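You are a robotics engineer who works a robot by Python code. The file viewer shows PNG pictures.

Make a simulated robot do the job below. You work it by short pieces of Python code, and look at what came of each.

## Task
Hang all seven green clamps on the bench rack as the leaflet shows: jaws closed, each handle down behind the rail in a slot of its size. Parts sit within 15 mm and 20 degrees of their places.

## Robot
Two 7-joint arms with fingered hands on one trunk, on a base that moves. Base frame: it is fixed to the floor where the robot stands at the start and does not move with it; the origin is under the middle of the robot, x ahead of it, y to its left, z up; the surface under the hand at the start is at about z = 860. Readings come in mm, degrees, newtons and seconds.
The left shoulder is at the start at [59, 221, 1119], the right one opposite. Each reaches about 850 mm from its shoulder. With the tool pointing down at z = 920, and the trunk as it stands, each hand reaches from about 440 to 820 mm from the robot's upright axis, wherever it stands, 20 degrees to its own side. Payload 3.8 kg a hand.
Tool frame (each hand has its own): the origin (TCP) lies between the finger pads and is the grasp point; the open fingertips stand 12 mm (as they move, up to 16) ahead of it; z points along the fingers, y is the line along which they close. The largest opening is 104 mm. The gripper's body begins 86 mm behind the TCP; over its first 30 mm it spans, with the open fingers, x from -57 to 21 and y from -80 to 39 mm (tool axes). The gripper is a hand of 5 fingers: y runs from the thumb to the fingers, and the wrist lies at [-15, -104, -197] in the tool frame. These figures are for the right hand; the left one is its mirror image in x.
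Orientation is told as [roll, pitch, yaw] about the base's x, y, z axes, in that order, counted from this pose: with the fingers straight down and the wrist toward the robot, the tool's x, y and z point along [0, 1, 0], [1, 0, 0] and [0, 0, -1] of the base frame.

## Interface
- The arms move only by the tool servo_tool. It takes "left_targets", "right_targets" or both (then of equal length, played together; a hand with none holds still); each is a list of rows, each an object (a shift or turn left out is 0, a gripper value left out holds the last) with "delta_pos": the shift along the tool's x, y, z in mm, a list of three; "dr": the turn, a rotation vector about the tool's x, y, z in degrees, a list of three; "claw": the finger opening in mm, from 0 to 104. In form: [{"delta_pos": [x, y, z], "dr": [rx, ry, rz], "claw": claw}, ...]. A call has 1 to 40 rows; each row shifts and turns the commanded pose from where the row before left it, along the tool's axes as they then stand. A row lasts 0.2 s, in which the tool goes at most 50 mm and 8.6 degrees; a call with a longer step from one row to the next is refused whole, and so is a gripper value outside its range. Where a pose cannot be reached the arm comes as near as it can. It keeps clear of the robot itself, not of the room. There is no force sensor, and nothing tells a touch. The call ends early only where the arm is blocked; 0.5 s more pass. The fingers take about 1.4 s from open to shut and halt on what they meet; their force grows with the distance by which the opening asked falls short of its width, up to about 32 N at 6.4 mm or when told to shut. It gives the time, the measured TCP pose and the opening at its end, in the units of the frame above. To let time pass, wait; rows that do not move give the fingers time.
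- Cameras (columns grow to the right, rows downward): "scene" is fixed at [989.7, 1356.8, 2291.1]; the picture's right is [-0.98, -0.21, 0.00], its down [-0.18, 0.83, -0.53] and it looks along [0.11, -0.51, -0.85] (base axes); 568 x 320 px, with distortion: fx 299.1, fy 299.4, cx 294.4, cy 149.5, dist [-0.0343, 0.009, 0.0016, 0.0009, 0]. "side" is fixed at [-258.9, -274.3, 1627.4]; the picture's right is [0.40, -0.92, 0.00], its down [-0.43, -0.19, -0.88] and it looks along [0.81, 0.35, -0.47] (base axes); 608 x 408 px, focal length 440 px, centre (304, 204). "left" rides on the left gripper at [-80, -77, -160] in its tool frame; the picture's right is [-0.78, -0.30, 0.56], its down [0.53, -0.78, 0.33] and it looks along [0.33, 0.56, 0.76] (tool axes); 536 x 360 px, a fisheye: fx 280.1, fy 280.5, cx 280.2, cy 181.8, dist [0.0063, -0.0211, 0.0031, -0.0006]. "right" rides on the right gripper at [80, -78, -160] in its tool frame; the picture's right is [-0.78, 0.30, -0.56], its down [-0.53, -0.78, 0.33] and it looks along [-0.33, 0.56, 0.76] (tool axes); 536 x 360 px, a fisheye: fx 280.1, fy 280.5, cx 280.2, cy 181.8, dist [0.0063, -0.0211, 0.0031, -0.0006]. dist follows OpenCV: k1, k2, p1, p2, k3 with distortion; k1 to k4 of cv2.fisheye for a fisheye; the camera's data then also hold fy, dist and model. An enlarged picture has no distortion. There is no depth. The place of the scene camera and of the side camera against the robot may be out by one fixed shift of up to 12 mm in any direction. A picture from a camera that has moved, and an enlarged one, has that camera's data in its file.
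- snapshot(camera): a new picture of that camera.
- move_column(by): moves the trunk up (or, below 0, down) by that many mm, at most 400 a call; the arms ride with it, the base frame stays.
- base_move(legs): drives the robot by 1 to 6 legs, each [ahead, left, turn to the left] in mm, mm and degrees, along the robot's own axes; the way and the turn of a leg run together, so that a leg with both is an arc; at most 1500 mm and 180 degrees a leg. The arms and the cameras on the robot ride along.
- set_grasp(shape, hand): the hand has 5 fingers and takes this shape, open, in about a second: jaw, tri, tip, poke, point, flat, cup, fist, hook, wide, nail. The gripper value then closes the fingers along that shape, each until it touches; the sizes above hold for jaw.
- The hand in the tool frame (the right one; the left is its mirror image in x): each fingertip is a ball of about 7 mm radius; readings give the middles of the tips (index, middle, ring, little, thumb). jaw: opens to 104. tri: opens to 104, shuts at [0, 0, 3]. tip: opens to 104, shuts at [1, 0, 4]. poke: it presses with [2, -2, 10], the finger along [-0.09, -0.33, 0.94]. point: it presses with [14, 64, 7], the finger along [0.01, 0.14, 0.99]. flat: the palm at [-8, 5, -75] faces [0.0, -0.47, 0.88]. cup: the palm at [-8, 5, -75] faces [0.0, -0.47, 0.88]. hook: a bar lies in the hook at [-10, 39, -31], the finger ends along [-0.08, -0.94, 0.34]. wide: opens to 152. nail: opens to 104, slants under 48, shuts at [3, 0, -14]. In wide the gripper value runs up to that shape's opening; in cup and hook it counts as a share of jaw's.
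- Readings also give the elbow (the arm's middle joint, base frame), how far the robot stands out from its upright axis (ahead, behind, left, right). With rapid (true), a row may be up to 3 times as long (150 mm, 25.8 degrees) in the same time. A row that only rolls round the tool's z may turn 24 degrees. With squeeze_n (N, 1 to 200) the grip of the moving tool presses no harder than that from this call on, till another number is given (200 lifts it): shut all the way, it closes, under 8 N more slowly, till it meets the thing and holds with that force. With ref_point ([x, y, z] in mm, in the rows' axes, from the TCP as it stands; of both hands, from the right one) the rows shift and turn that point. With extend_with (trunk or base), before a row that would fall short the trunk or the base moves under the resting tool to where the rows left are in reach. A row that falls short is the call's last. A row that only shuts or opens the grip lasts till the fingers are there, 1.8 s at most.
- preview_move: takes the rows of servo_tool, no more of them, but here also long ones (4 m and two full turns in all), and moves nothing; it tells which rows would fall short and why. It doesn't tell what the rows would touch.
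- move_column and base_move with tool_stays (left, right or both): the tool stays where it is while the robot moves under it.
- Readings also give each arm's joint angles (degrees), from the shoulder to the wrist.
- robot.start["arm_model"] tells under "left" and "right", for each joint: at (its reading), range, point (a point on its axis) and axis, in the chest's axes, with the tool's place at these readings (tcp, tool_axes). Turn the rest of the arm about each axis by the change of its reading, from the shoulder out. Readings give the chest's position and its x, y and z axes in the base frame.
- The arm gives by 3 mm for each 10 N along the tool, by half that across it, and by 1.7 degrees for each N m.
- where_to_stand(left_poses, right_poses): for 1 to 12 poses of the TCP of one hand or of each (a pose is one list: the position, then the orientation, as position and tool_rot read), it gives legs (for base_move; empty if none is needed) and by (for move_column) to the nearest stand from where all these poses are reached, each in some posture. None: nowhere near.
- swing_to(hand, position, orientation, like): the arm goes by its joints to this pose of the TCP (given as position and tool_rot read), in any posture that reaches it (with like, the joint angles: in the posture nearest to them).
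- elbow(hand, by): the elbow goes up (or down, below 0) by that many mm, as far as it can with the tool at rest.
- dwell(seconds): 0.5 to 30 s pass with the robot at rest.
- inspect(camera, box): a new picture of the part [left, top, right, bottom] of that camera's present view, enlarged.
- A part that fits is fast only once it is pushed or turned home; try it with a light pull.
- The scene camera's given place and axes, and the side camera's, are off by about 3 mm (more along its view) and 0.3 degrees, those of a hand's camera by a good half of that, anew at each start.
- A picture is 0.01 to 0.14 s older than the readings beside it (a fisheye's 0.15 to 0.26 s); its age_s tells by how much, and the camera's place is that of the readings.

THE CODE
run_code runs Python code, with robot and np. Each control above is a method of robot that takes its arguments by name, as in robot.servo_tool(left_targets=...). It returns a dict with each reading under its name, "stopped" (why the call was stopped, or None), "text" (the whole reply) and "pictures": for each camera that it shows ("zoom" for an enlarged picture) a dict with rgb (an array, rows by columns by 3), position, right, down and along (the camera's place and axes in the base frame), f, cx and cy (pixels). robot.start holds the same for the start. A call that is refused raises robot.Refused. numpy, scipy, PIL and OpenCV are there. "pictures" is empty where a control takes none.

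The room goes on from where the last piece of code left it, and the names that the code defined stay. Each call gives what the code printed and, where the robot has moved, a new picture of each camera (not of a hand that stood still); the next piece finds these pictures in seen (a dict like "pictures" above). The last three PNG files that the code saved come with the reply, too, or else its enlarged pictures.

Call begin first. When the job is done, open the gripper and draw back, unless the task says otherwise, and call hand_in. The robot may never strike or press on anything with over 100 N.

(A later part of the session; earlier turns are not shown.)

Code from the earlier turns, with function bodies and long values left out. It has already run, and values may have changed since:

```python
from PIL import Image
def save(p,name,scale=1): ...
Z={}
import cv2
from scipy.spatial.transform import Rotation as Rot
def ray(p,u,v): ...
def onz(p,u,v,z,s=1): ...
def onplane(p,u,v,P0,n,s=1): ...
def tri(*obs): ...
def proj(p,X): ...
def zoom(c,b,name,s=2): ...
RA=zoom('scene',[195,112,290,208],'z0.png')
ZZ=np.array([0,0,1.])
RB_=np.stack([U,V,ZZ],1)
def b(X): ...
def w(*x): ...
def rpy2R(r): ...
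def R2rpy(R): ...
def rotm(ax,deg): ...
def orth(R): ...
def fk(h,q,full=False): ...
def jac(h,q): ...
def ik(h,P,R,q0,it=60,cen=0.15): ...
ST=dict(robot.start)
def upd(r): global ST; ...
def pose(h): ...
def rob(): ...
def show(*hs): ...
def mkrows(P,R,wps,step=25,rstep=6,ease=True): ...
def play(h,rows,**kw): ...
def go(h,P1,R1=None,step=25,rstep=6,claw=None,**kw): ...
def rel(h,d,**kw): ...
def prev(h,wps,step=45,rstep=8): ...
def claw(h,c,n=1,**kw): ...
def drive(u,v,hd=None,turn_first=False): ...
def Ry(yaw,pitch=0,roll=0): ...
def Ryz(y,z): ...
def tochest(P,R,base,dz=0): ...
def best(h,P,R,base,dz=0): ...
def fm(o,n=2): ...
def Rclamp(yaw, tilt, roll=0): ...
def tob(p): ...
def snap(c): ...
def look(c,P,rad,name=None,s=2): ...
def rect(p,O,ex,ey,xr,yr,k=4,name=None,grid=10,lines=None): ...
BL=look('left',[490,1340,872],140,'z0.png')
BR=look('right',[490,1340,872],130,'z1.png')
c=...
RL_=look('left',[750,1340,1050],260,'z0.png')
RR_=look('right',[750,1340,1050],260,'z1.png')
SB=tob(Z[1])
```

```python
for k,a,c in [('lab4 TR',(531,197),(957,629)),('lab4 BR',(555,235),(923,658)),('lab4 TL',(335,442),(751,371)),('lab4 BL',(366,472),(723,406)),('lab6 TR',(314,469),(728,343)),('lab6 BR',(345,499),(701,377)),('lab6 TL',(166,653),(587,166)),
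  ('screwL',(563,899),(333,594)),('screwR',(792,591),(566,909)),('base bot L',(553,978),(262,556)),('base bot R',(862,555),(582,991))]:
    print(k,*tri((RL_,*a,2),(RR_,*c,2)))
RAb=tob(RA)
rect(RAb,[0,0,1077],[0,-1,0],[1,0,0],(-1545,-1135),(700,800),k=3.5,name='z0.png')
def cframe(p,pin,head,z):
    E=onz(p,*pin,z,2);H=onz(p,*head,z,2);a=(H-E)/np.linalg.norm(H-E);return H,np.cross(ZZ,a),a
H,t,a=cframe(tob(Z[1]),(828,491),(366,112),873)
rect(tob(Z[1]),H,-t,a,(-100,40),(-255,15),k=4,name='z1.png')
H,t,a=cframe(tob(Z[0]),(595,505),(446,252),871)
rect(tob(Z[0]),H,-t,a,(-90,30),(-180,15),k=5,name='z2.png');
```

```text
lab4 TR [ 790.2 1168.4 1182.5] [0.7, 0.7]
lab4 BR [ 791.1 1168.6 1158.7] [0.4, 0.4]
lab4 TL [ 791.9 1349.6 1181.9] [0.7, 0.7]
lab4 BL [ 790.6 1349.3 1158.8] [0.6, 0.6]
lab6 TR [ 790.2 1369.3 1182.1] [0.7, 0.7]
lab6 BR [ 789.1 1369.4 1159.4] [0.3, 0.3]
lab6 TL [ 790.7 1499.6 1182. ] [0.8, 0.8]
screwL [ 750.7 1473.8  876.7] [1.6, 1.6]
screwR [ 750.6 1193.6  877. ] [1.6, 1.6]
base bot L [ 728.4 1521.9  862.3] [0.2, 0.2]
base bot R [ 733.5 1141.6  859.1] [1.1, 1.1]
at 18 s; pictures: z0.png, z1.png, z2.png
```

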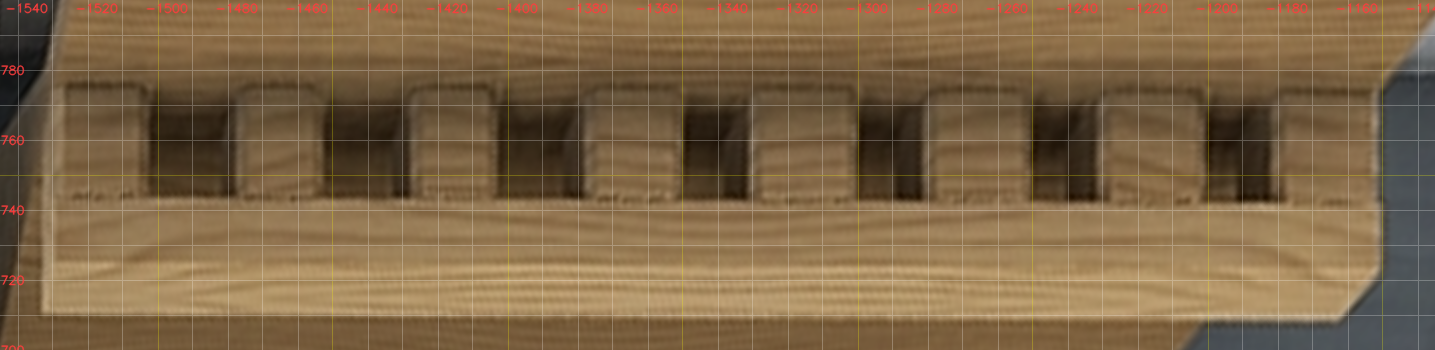

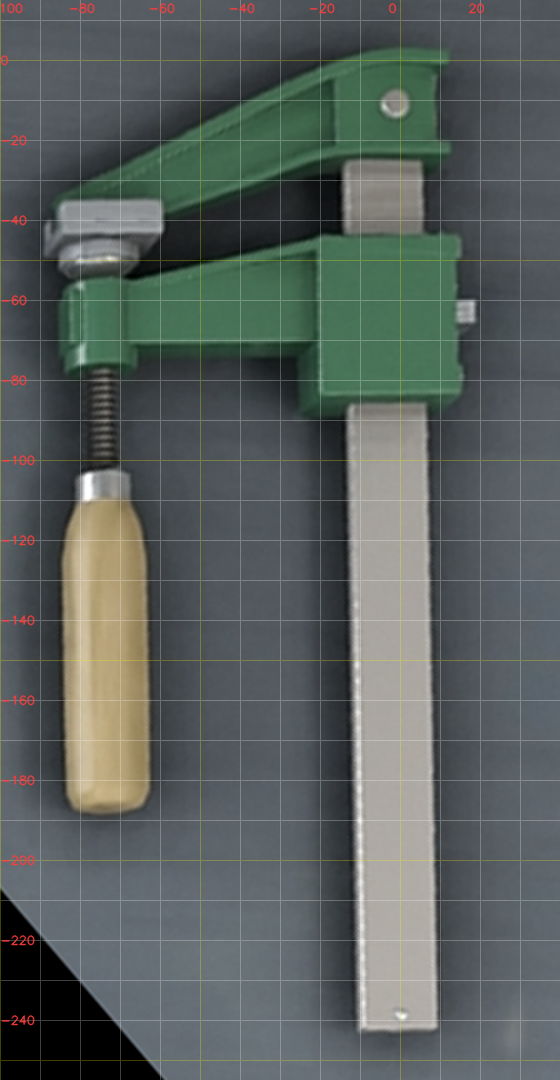

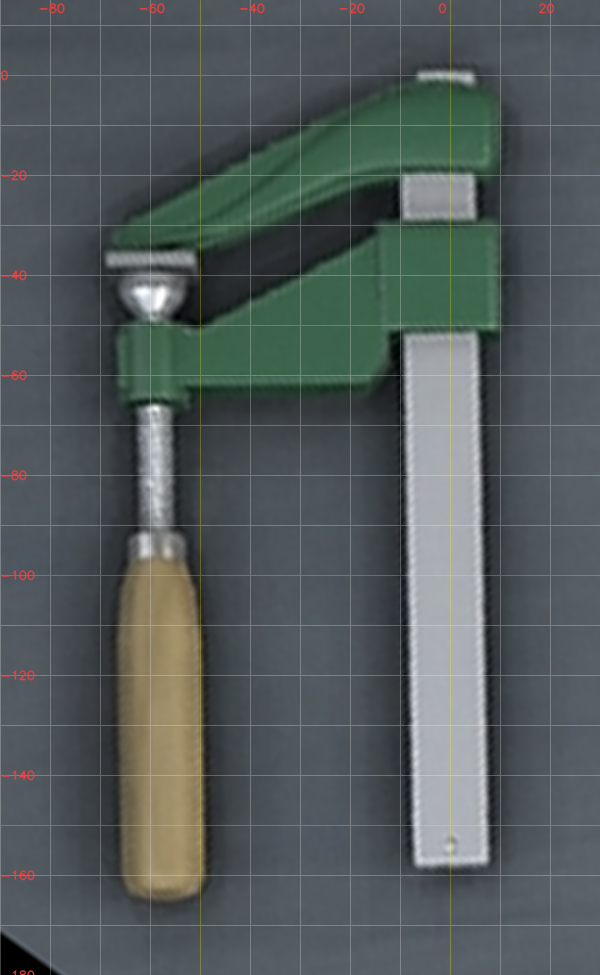

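```python
for g in (60,45,35,25,15,5):
    claw('left',g); print('jaw',g,ST['left_finger_gap'],ST['left_fingertips'])
claw('left',35)
J1=look('right',pose('left')[0]+[0,0,40],110,'z0.png')
upd(robot.set_grasp(shape='tri',hand='left'))
for g in (60,45,35,25,15,5):
    claw('left',g); print('tri',g,ST['left_finger_gap'],ST['left_fingertips'])
claw('left',35)
J2=look('right',pose('left')[0]+[0,0,40],110,'z1.png')
J3=look('scene',pose('left')[0]+[0,0,40],150,'z2.png')
```

```text
jaw 60 56.8 [[-6.4, 35.7, 4.1], [11.2, 36.9, 4.3], [26.9, 36.9, 0.0], [42.2, 40.1, -12.1], [0.4, -35.1, 3.4]]
jaw 45 45.0 [[-6.1, 28.5, 3.8], [10.8, 29.2, 4.0], [26.7, 31.1, -0.1], [41.8, 33.7, -12.6], [0.0, -30.4, 3.2]]
jaw 35 34.7 [[-5.8, 23.4, 4.0], [10.7, 25.3, 4.0], [27.3, 24.4, 0.0], [41.4, 27.5, -11.7], [0.6, -25.5, 3.2]]
jaw 25 23.1 [[-6.1, 18.9, 3.8], [11.0, 18.9, 4.1], [27.2, 19.5, 0.7], [41.9, 21.4, -12.1], [0.3, -20.2, 3.1]]
jaw 15 14.2 [[-6.6, 10.6, 3.3], [10.8, 13.9, 4.2], [26.9, 15.5, 0.0], [43.5, 17.8, -12.0], [-0.3, -7.9, 1.3]]
jaw 5 4.9 [[-5.7, 9.5, 4.6], [10.9, 9.7, 4.4], [26.2, 10.0, 0.0], [43.0, 11.8, -11.8], [-0.4, -9.2, 3.1]]
tri 60 59.7 [[-9.4, 36.7, 4.3], [9.7, 37.2, 4.2], [24.6, -6.8, -55.4], [37.3, -7.9, -60.6], [-0.1, -38.2, 3.0]]
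tri 45 44.1 [[-9.1, 29.9, 3.7], [9.2, 28.7, 4.1], [24.6, -6.8, -55.4], [36.0, -8.5, -61.9], [0.4, -29.6, 2.4]]
tri 35 33.7 [[-8.9, 25.4, 4.1], [9.3, 23.8, 4.2], [24.6, -6.8, -55.4], [36.0, -8.5, -61.9], [-0.4, -24.0, 3.1]]
tri 25 21.6 [[-8.8, 19.1, 5.1], [9.0, 19.5, 4.3], [24.6, -6.8, -55.4], [36.9, -8.0, -62.2], [0.0, -19.4, 3.1]]
tri 15 11.5 [[-7.9, 12.8, 2.9], [9.0, 10.3, 2.1], [25.1, -7.2, -55.8], [37.0, -7.1, -63.0], [-0.7, -5.7, 0.7]]
tri 5 6.0 [[-7.9, 8.4, 2.8], [9.2, 7.2, 1.5], [25.1, -7.2, -55.8], [36.4, -8.5, -62.5], [-0.6, -4.9, 0.8]]
at 35 s; pictures: scene, left, side, z0.png, z1.png, z2.png
```

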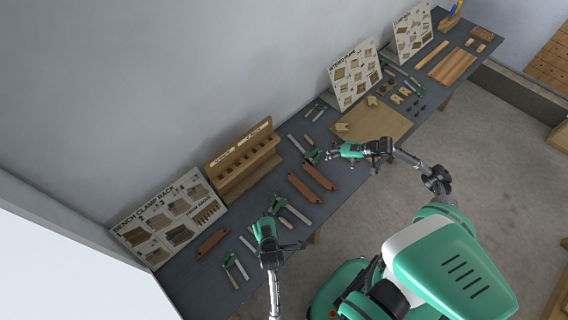

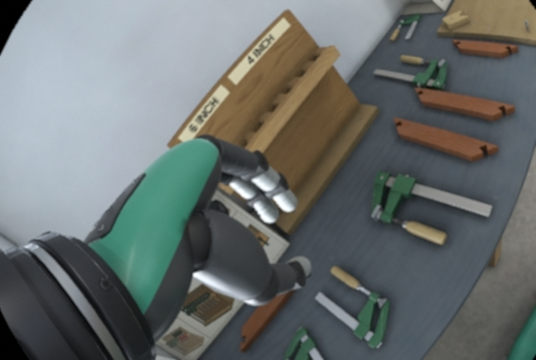

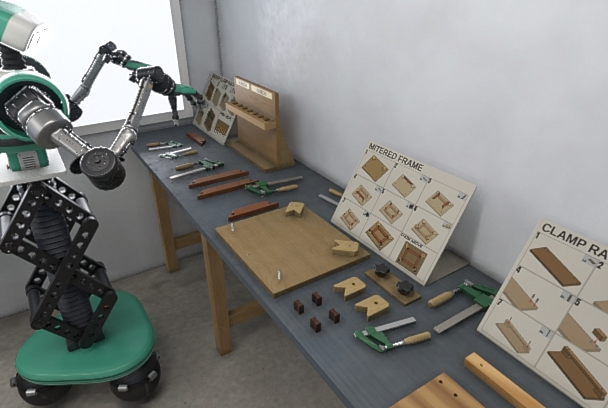

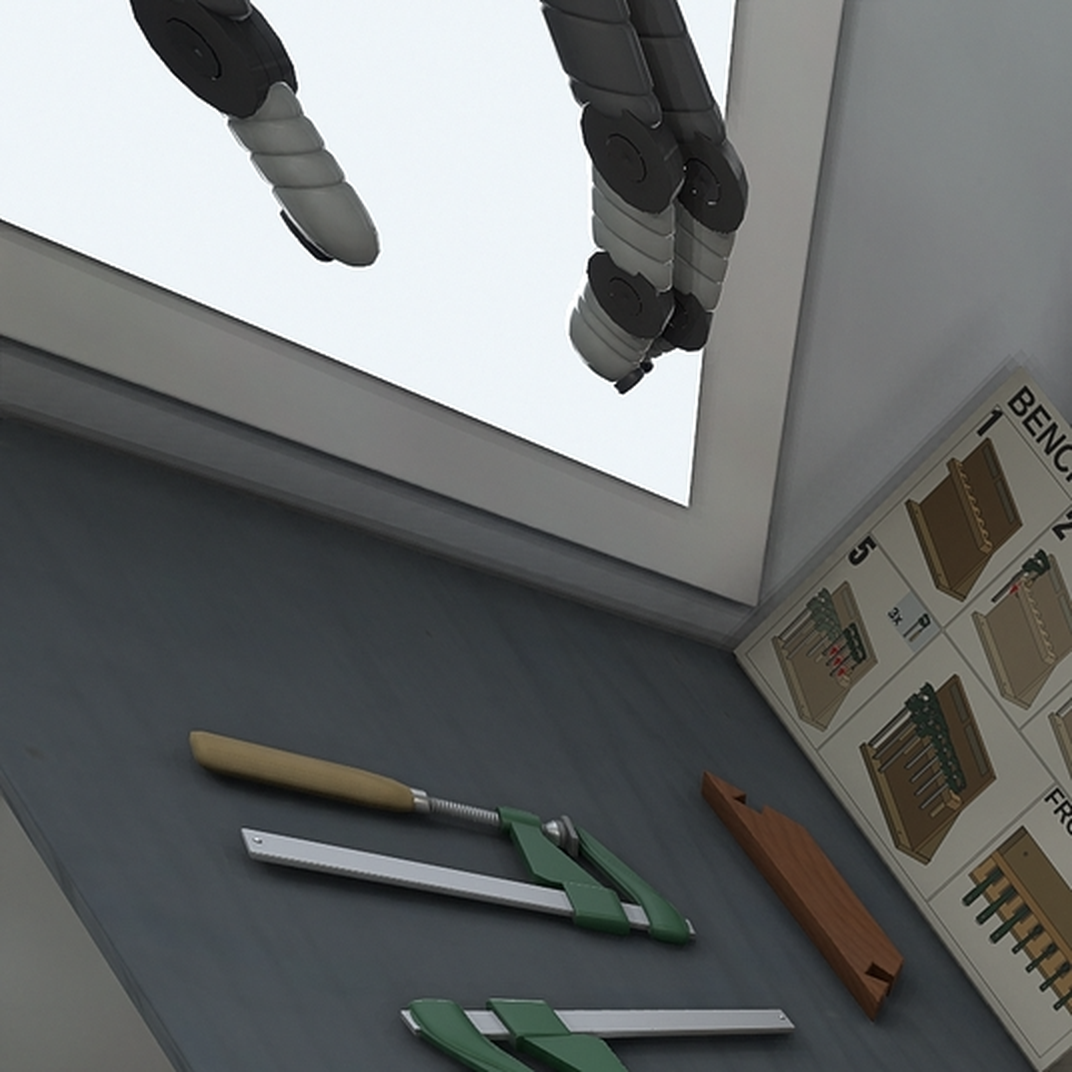

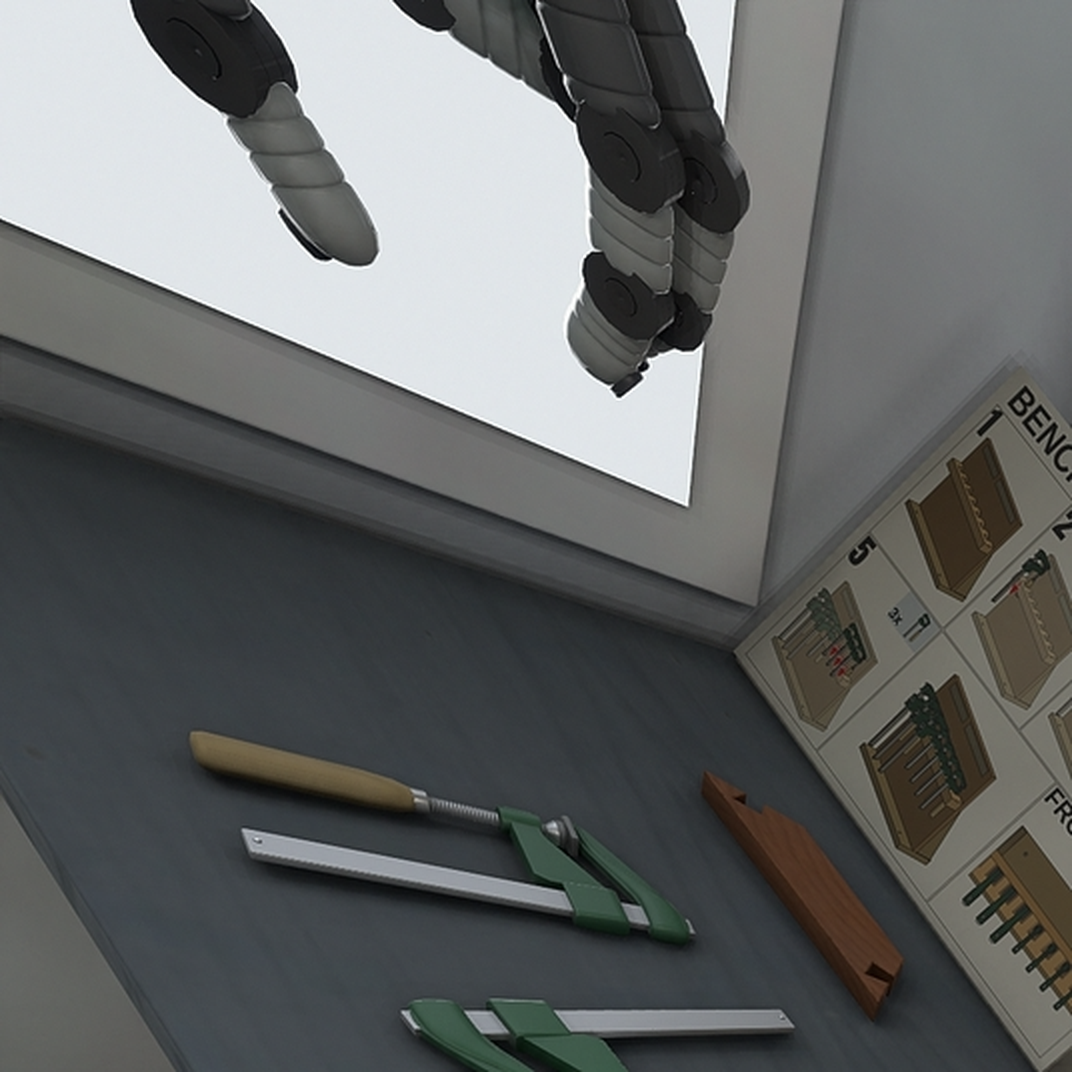

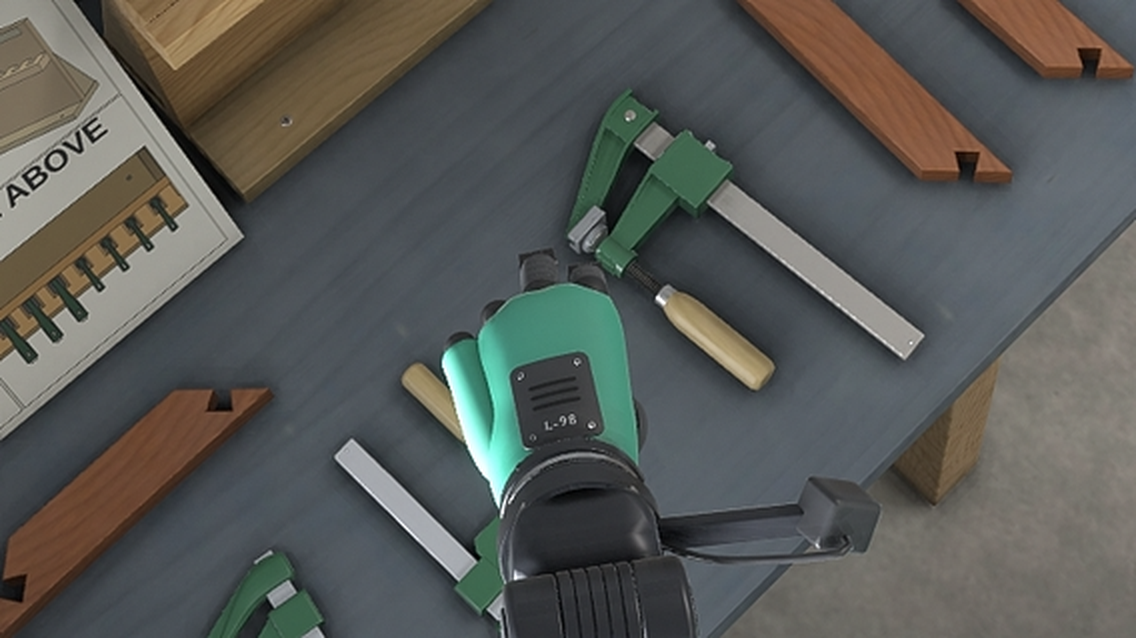

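```python
def cl_axes(dirdeg):
    a=np.array([np.cos(np.radians(dirdeg)),np.sin(np.radians(dirdeg)),0]); return np.cross(ZZ,a),a
# clamp outlines in (t,a); origin bar centre at head top
OUT={6:dict(bar=[(-9.7,-85),(-9.7,-243),(9.7,-243),(9.7,-85)],L=243,pin=-239,ts=71.5,hend=-189,hr=11,w=19.5,zc=870,th=5.5),
     4:dict(bar=[(-7.5,-51),(-7.5,-158),(7.5,-158),(7.5,-51)],L=158,pin=-154,ts=57.5,hend=-165,hr=8.7,w=15,zc=868.5,th=5)}
def plan(p,O,d,sz,name,z=None,k=4):
    t,a=cl_axes(d); o=OUT[sz]; O=np.array([O[0],O[1],o['zc']+o['th']/2 if z is None else z])
    ln=[[(-x,y) for x,y in o['bar']],[(-o['ts'],-40),(-o['ts'],o['hend'])]]
    return rect(p,O,-t,a,(-110,60),(-o['L']-20,20),k=k,name=name,lines=ln)
dB=6.0; t,a=cl_axes(dB); OB=np.array([375.4,1294.3,870])+239*a
PG=OB-105*a; RG=Ryz(-t,-ZZ); print(PG)
print(prev('left',[(PG+[0,0,110],RG),(PG+[0,0,3],RG)]))
go('left',PG+[0,0,110],RG,step=35,rstep=7,claw=42); show()
L1=look('left',OB-120*a+20*t,150,'z0.png'); plan(L1,OB,dB,6,'z1.png')
R1=look('right',OB-120*a+20*t,130); plan(R1,OB,dB,6,'z2.png');
```

```text
[ 508.7 1308.3  870. ]
every row is in reach
left fingertips at the last pose, as now bent (base frame): [[1120.0, 801.0, 868.0], [1136.0, 793.0, 868.0], [1165.0, 813.0, 928.0], [1176.0, 808.0, 934.0], [1151.0, 841.0, 869.0]]
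t 37.6 robot [ -58.8 1295.5   -0.1] chest [ -79.7 1294.7 1278.3] travel [-349.0, 108.0] out [631.0, 376.0, 344.0, 534.0]
left [ 507.2 1308.3  978.8] rpy [ -0.1   0.1 -84. ] gap 41.4 q [ 57.  10. -39.  59.  68. -81. -56.] elbow [ 212. 1546. 1130.]
right [ 411.1 1093.4 1179.5] rpy [ -0.2 -14.9  30. ] gap 103.8 q [ 36.  54. -11. 125.  65. -78.  12.] elbow [  81.  839. 1145.]
at 38 s; pictures: scene, left, side, z0.png, z1.png, z2.png
```

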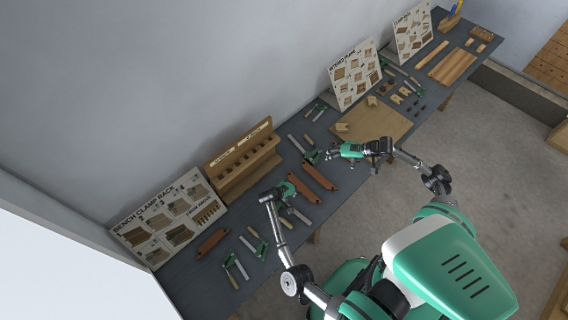

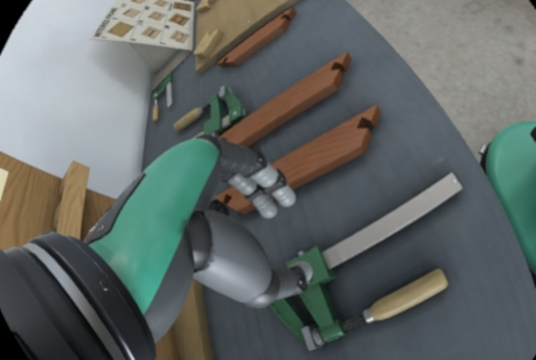

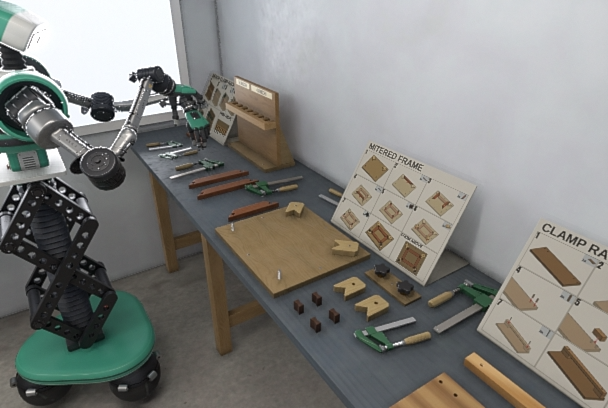

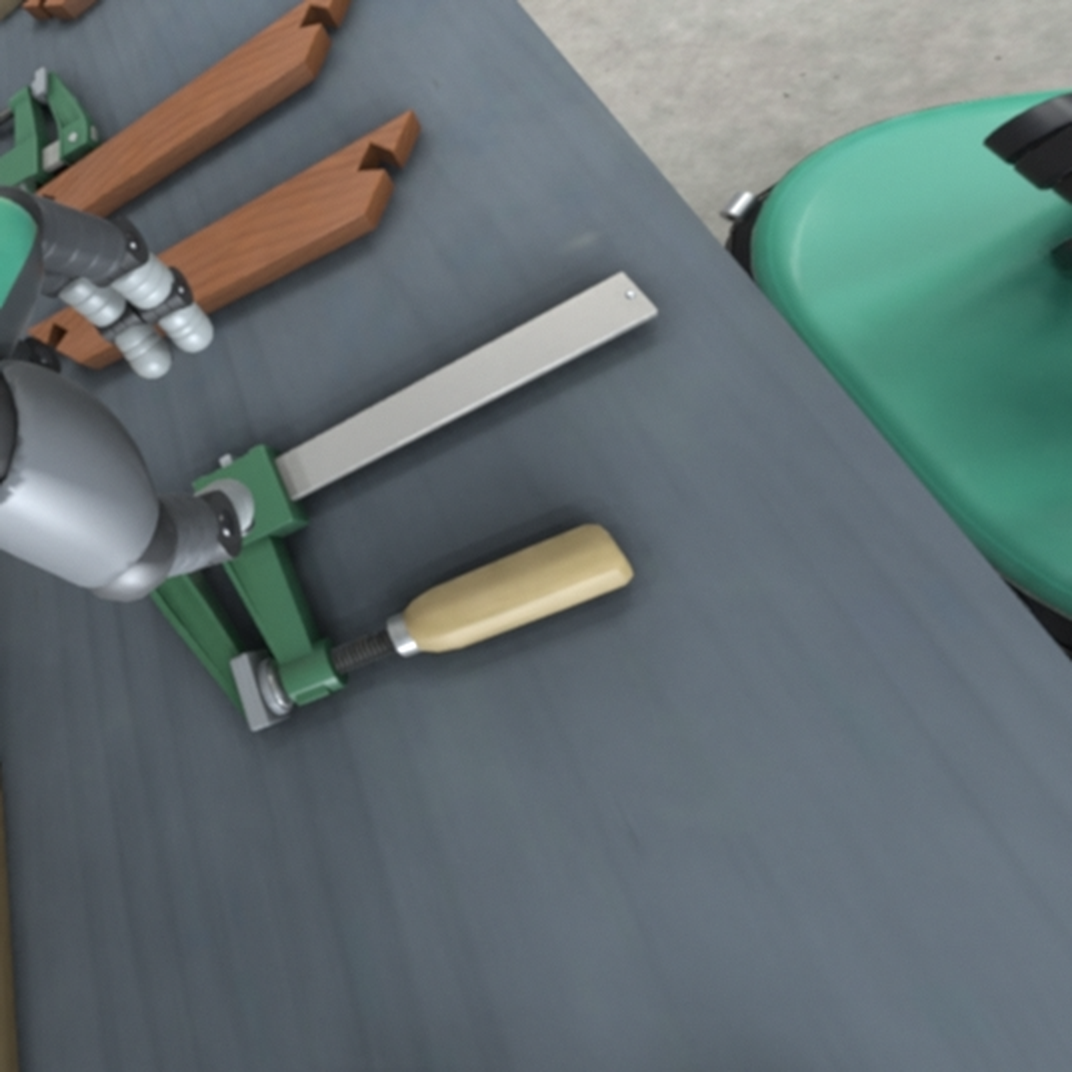

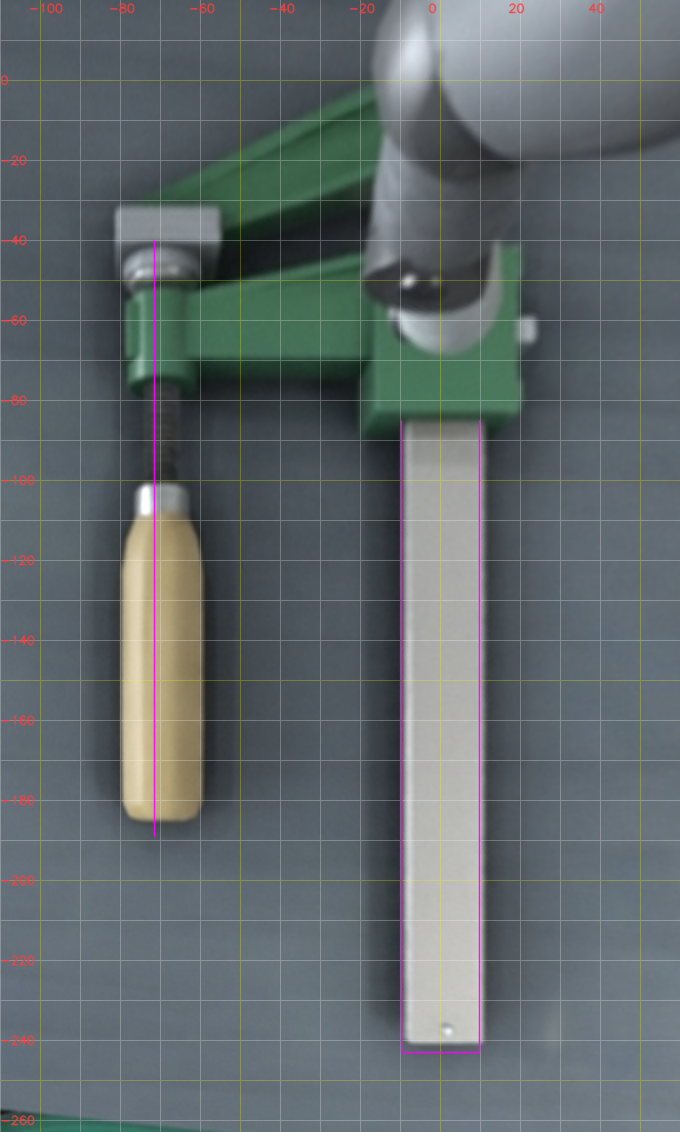

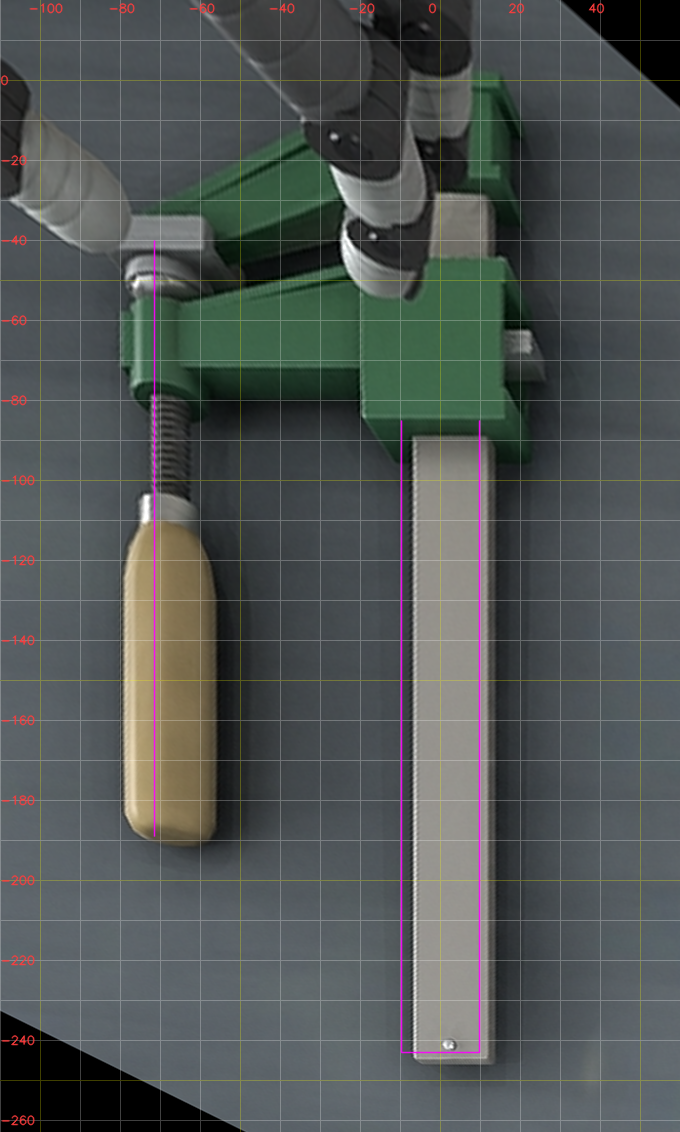

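```python
OB=OB-1.5*t+0.5*a; PG=OB-105*a
go('left',PG+[0,0,25],RG,step=25); go('left',PG+[0,0,8],RG,step=6); show('left')
for z in (875.5,874,872.5):
    go('left',[PG[0],PG[1],z],RG,step=3); print(z,pose('left')[0],ST['left_fingertips'][:2],ST['left_fingertips'][4])
look('right',PG,45,'z0.png'); look('left',PG,50,'z1.png'); look('side',PG,60,'z2.png');
```

```text
t 40.5 robot [ -58.8 1295.5   -0.1] chest [ -79.6 1294.8 1278.3] travel [-349.0, 108.0] out [633.0, 376.0, 344.0, 534.0]
left [ 508.3 1306.6  878.4] rpy [ -0.1   0.  -83.9] gap 41.4 q [ 54.   5. -40.  44.  67. -71. -68.] elbow [ 203. 1521. 1116.]
875.5 [ 510.3 1307.1  877.2] [[-8.8, 28.2, 4.6], [9.1, 27.4, 4.1]] [1.5, -28.2, 2.6]
874 [ 509.3 1307.7  872.4] [[-8.8, 28.2, 4.6], [9.1, 27.4, 4.1]] [1.5, -28.2, 2.6]
872.5 [ 508.2 1306.1  872.9] [[-8.8, 28.2, 4.6], [9.1, 27.4, 4.1]] [1.5, -28.2, 2.6]
at 44 s; pictures: scene, left, side, z0.png, z1.png, z2.png
```

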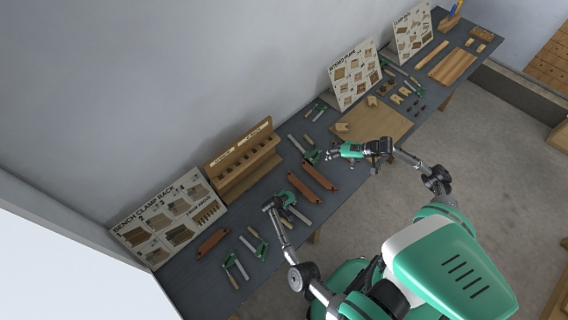

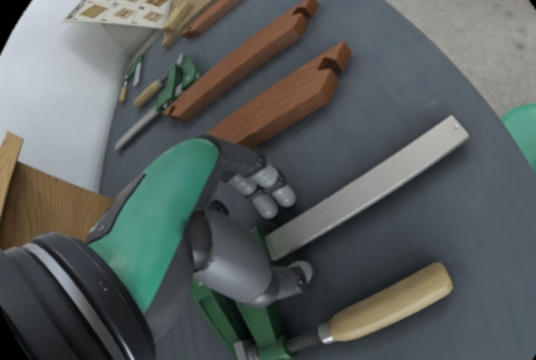

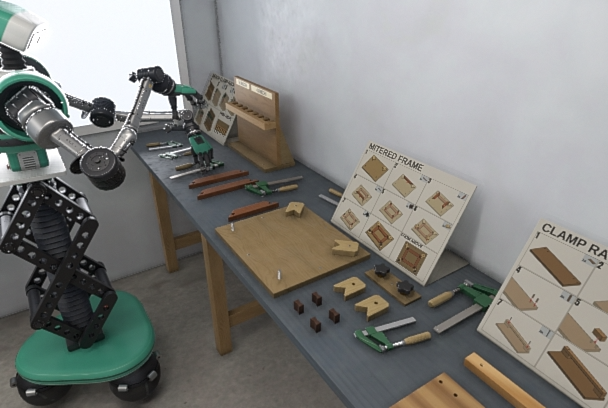

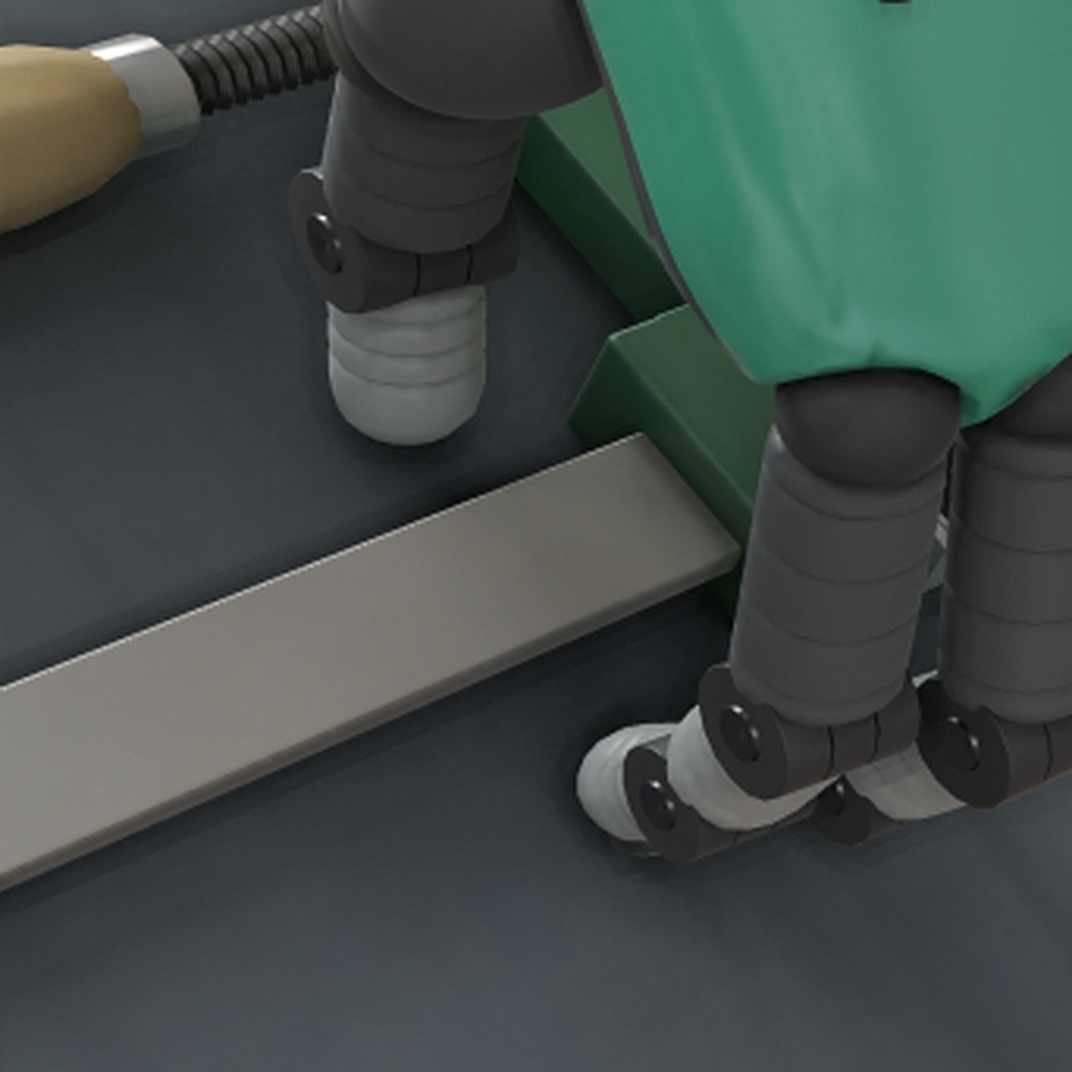

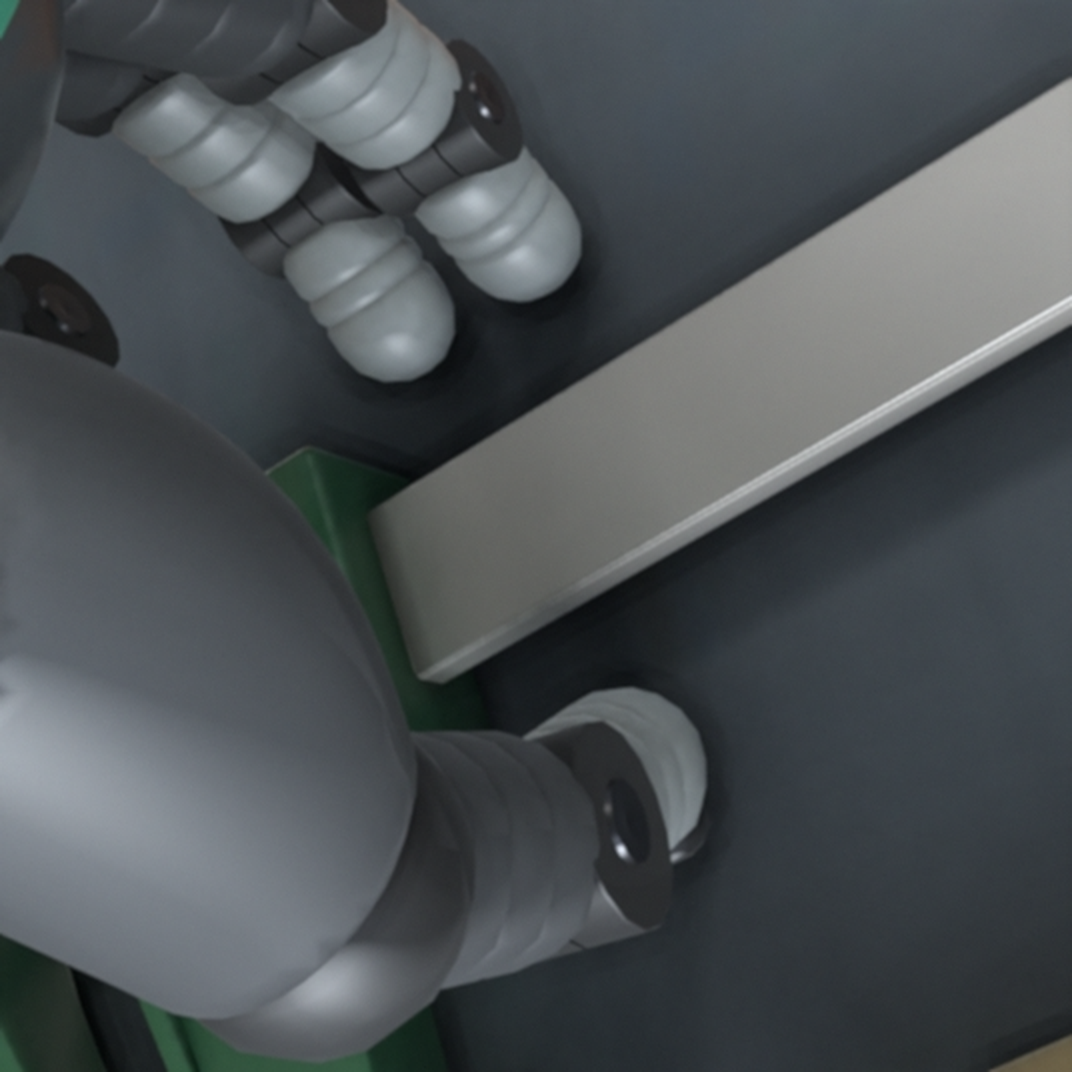

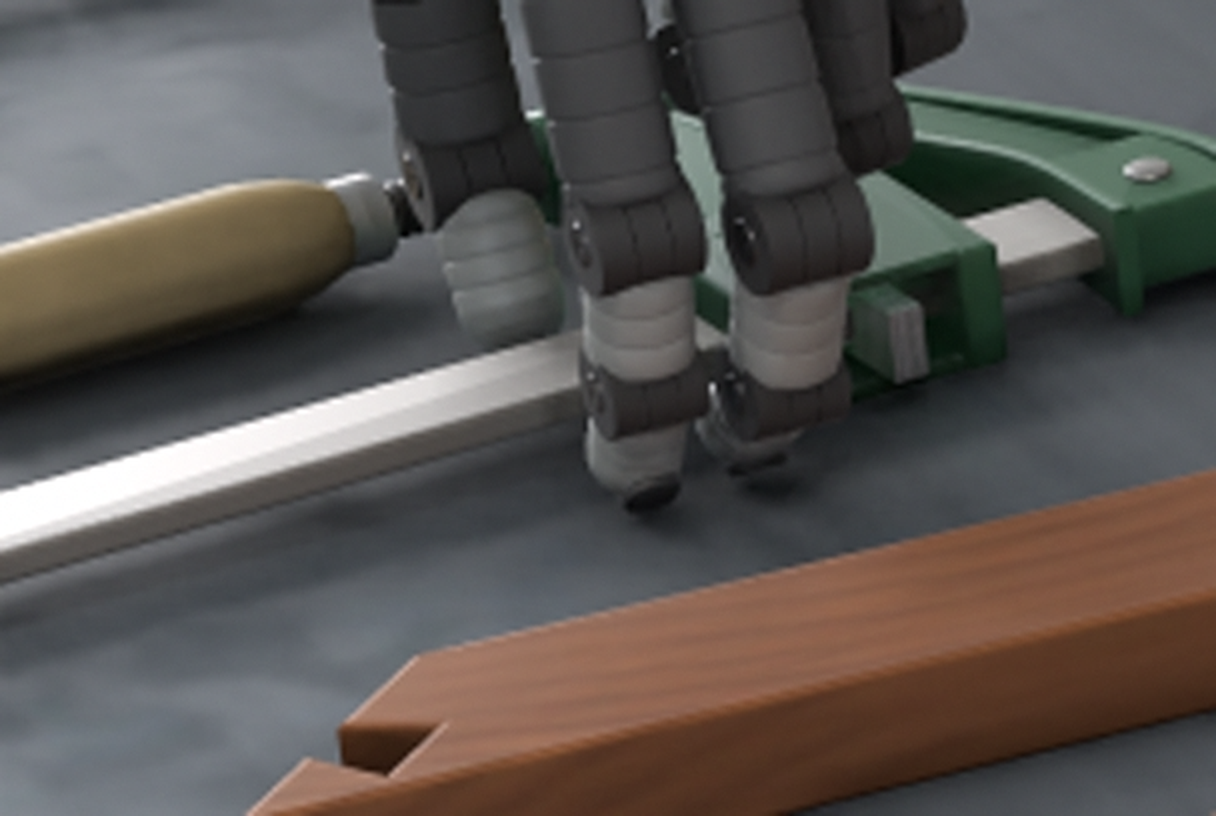

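```python
EST={}
def mpose(h): return b(ST[h+'_position']), RB_.T@rpy2R(ST[h+'_tool_rot'])
def pose(h): return EST[h] if h in EST else mpose(h)
def fuse(h,Pp,Rp):
    Pm,Rm=mpose(h); dv=Rot.from_matrix(orth(Rp.T@Rm)).as_rotvec()
    g=0.35 if np.linalg.norm(Pm-Pp)<3.5 else 1; g2=0.35 if np.degrees(np.linalg.norm(dv))<0.6 else 1
    EST[h]=(Pp+g*(Pm-Pp),orth(Rp@Rot.from_rotvec(dv*g2).as_matrix()))
def play(h,rows,**kw):
    for i in range(0,len(rows),40):
        P,R=pose(h)
        for r_ in rows[i:i+40]:
            P=P+R@np.array(r_.get('delta_pos',[0,0,0]),float); R=R@Rot.from_rotvec(np.radians(r_.get('dr',[0,0,0]))).as_matrix()
        r=upd(robot.servo_tool(**{h+'_targets':rows[i:i+40]},**kw)); fuse(h,P,R)
        if r.get('stopped'): print(r['text'][-600:]); return False
    return True
_drive=drive
def drive(*a,**k):
    r=_drive(*a,**k); EST.clear(); return r
def tips(h): 
    f=ST[h+'_fingertips']; return 'gap %.1f idx %s mid %s th %s'%(ST[h+'_finger_gap'],f[0],f[1],f[4])
EST['left']=(np.array([508.9,1306.7,872.7]),pose('left')[1])
claw('left',24); print(tips('left'))
claw('left',0,n=3); print(tips('left'),mpose('left')[0])
look('left',PG,50,'z0.png')
rel('left',[0,0,14],step=4); print(tips('left')); show('left')
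look('side',PG,130,'z1.png'); look('right',PG,130,'z2.png');
```

```text
gap 21.1 idx [-9.5, 18.8, 4.4] mid [8.0, 18.9, 3.2] th [0.6, -21.0, 4.2]
gap 10.9 idx [-4.5, 13.9, 4.6] mid [13.4, 12.8, 3.8] th [0.0, -14.7, 2.4] [ 507.6 1306.2  872.7]
gap 10.8 idx [-4.5, 13.9, 4.6] mid [13.4, 12.8, 3.8] th [1.6, -13.8, 2.5]
t 48.5 robot [ -58.8 1295.5   -0.1] chest [ -79.3 1294.8 1278.3] travel [-349.0, 108.0] out [634.0, 376.0, 344.0, 534.0]
left [ 508.3 1306.4  886.8] rpy [ -0.2   0.3 -84.2] gap 10.8 q [ 54.   5. -39.  45.  66. -73. -67.] elbow [ 204. 1522. 1118.]
at 49 s; pictures: scene, left, side, z0.png, z1.png, z2.png
```

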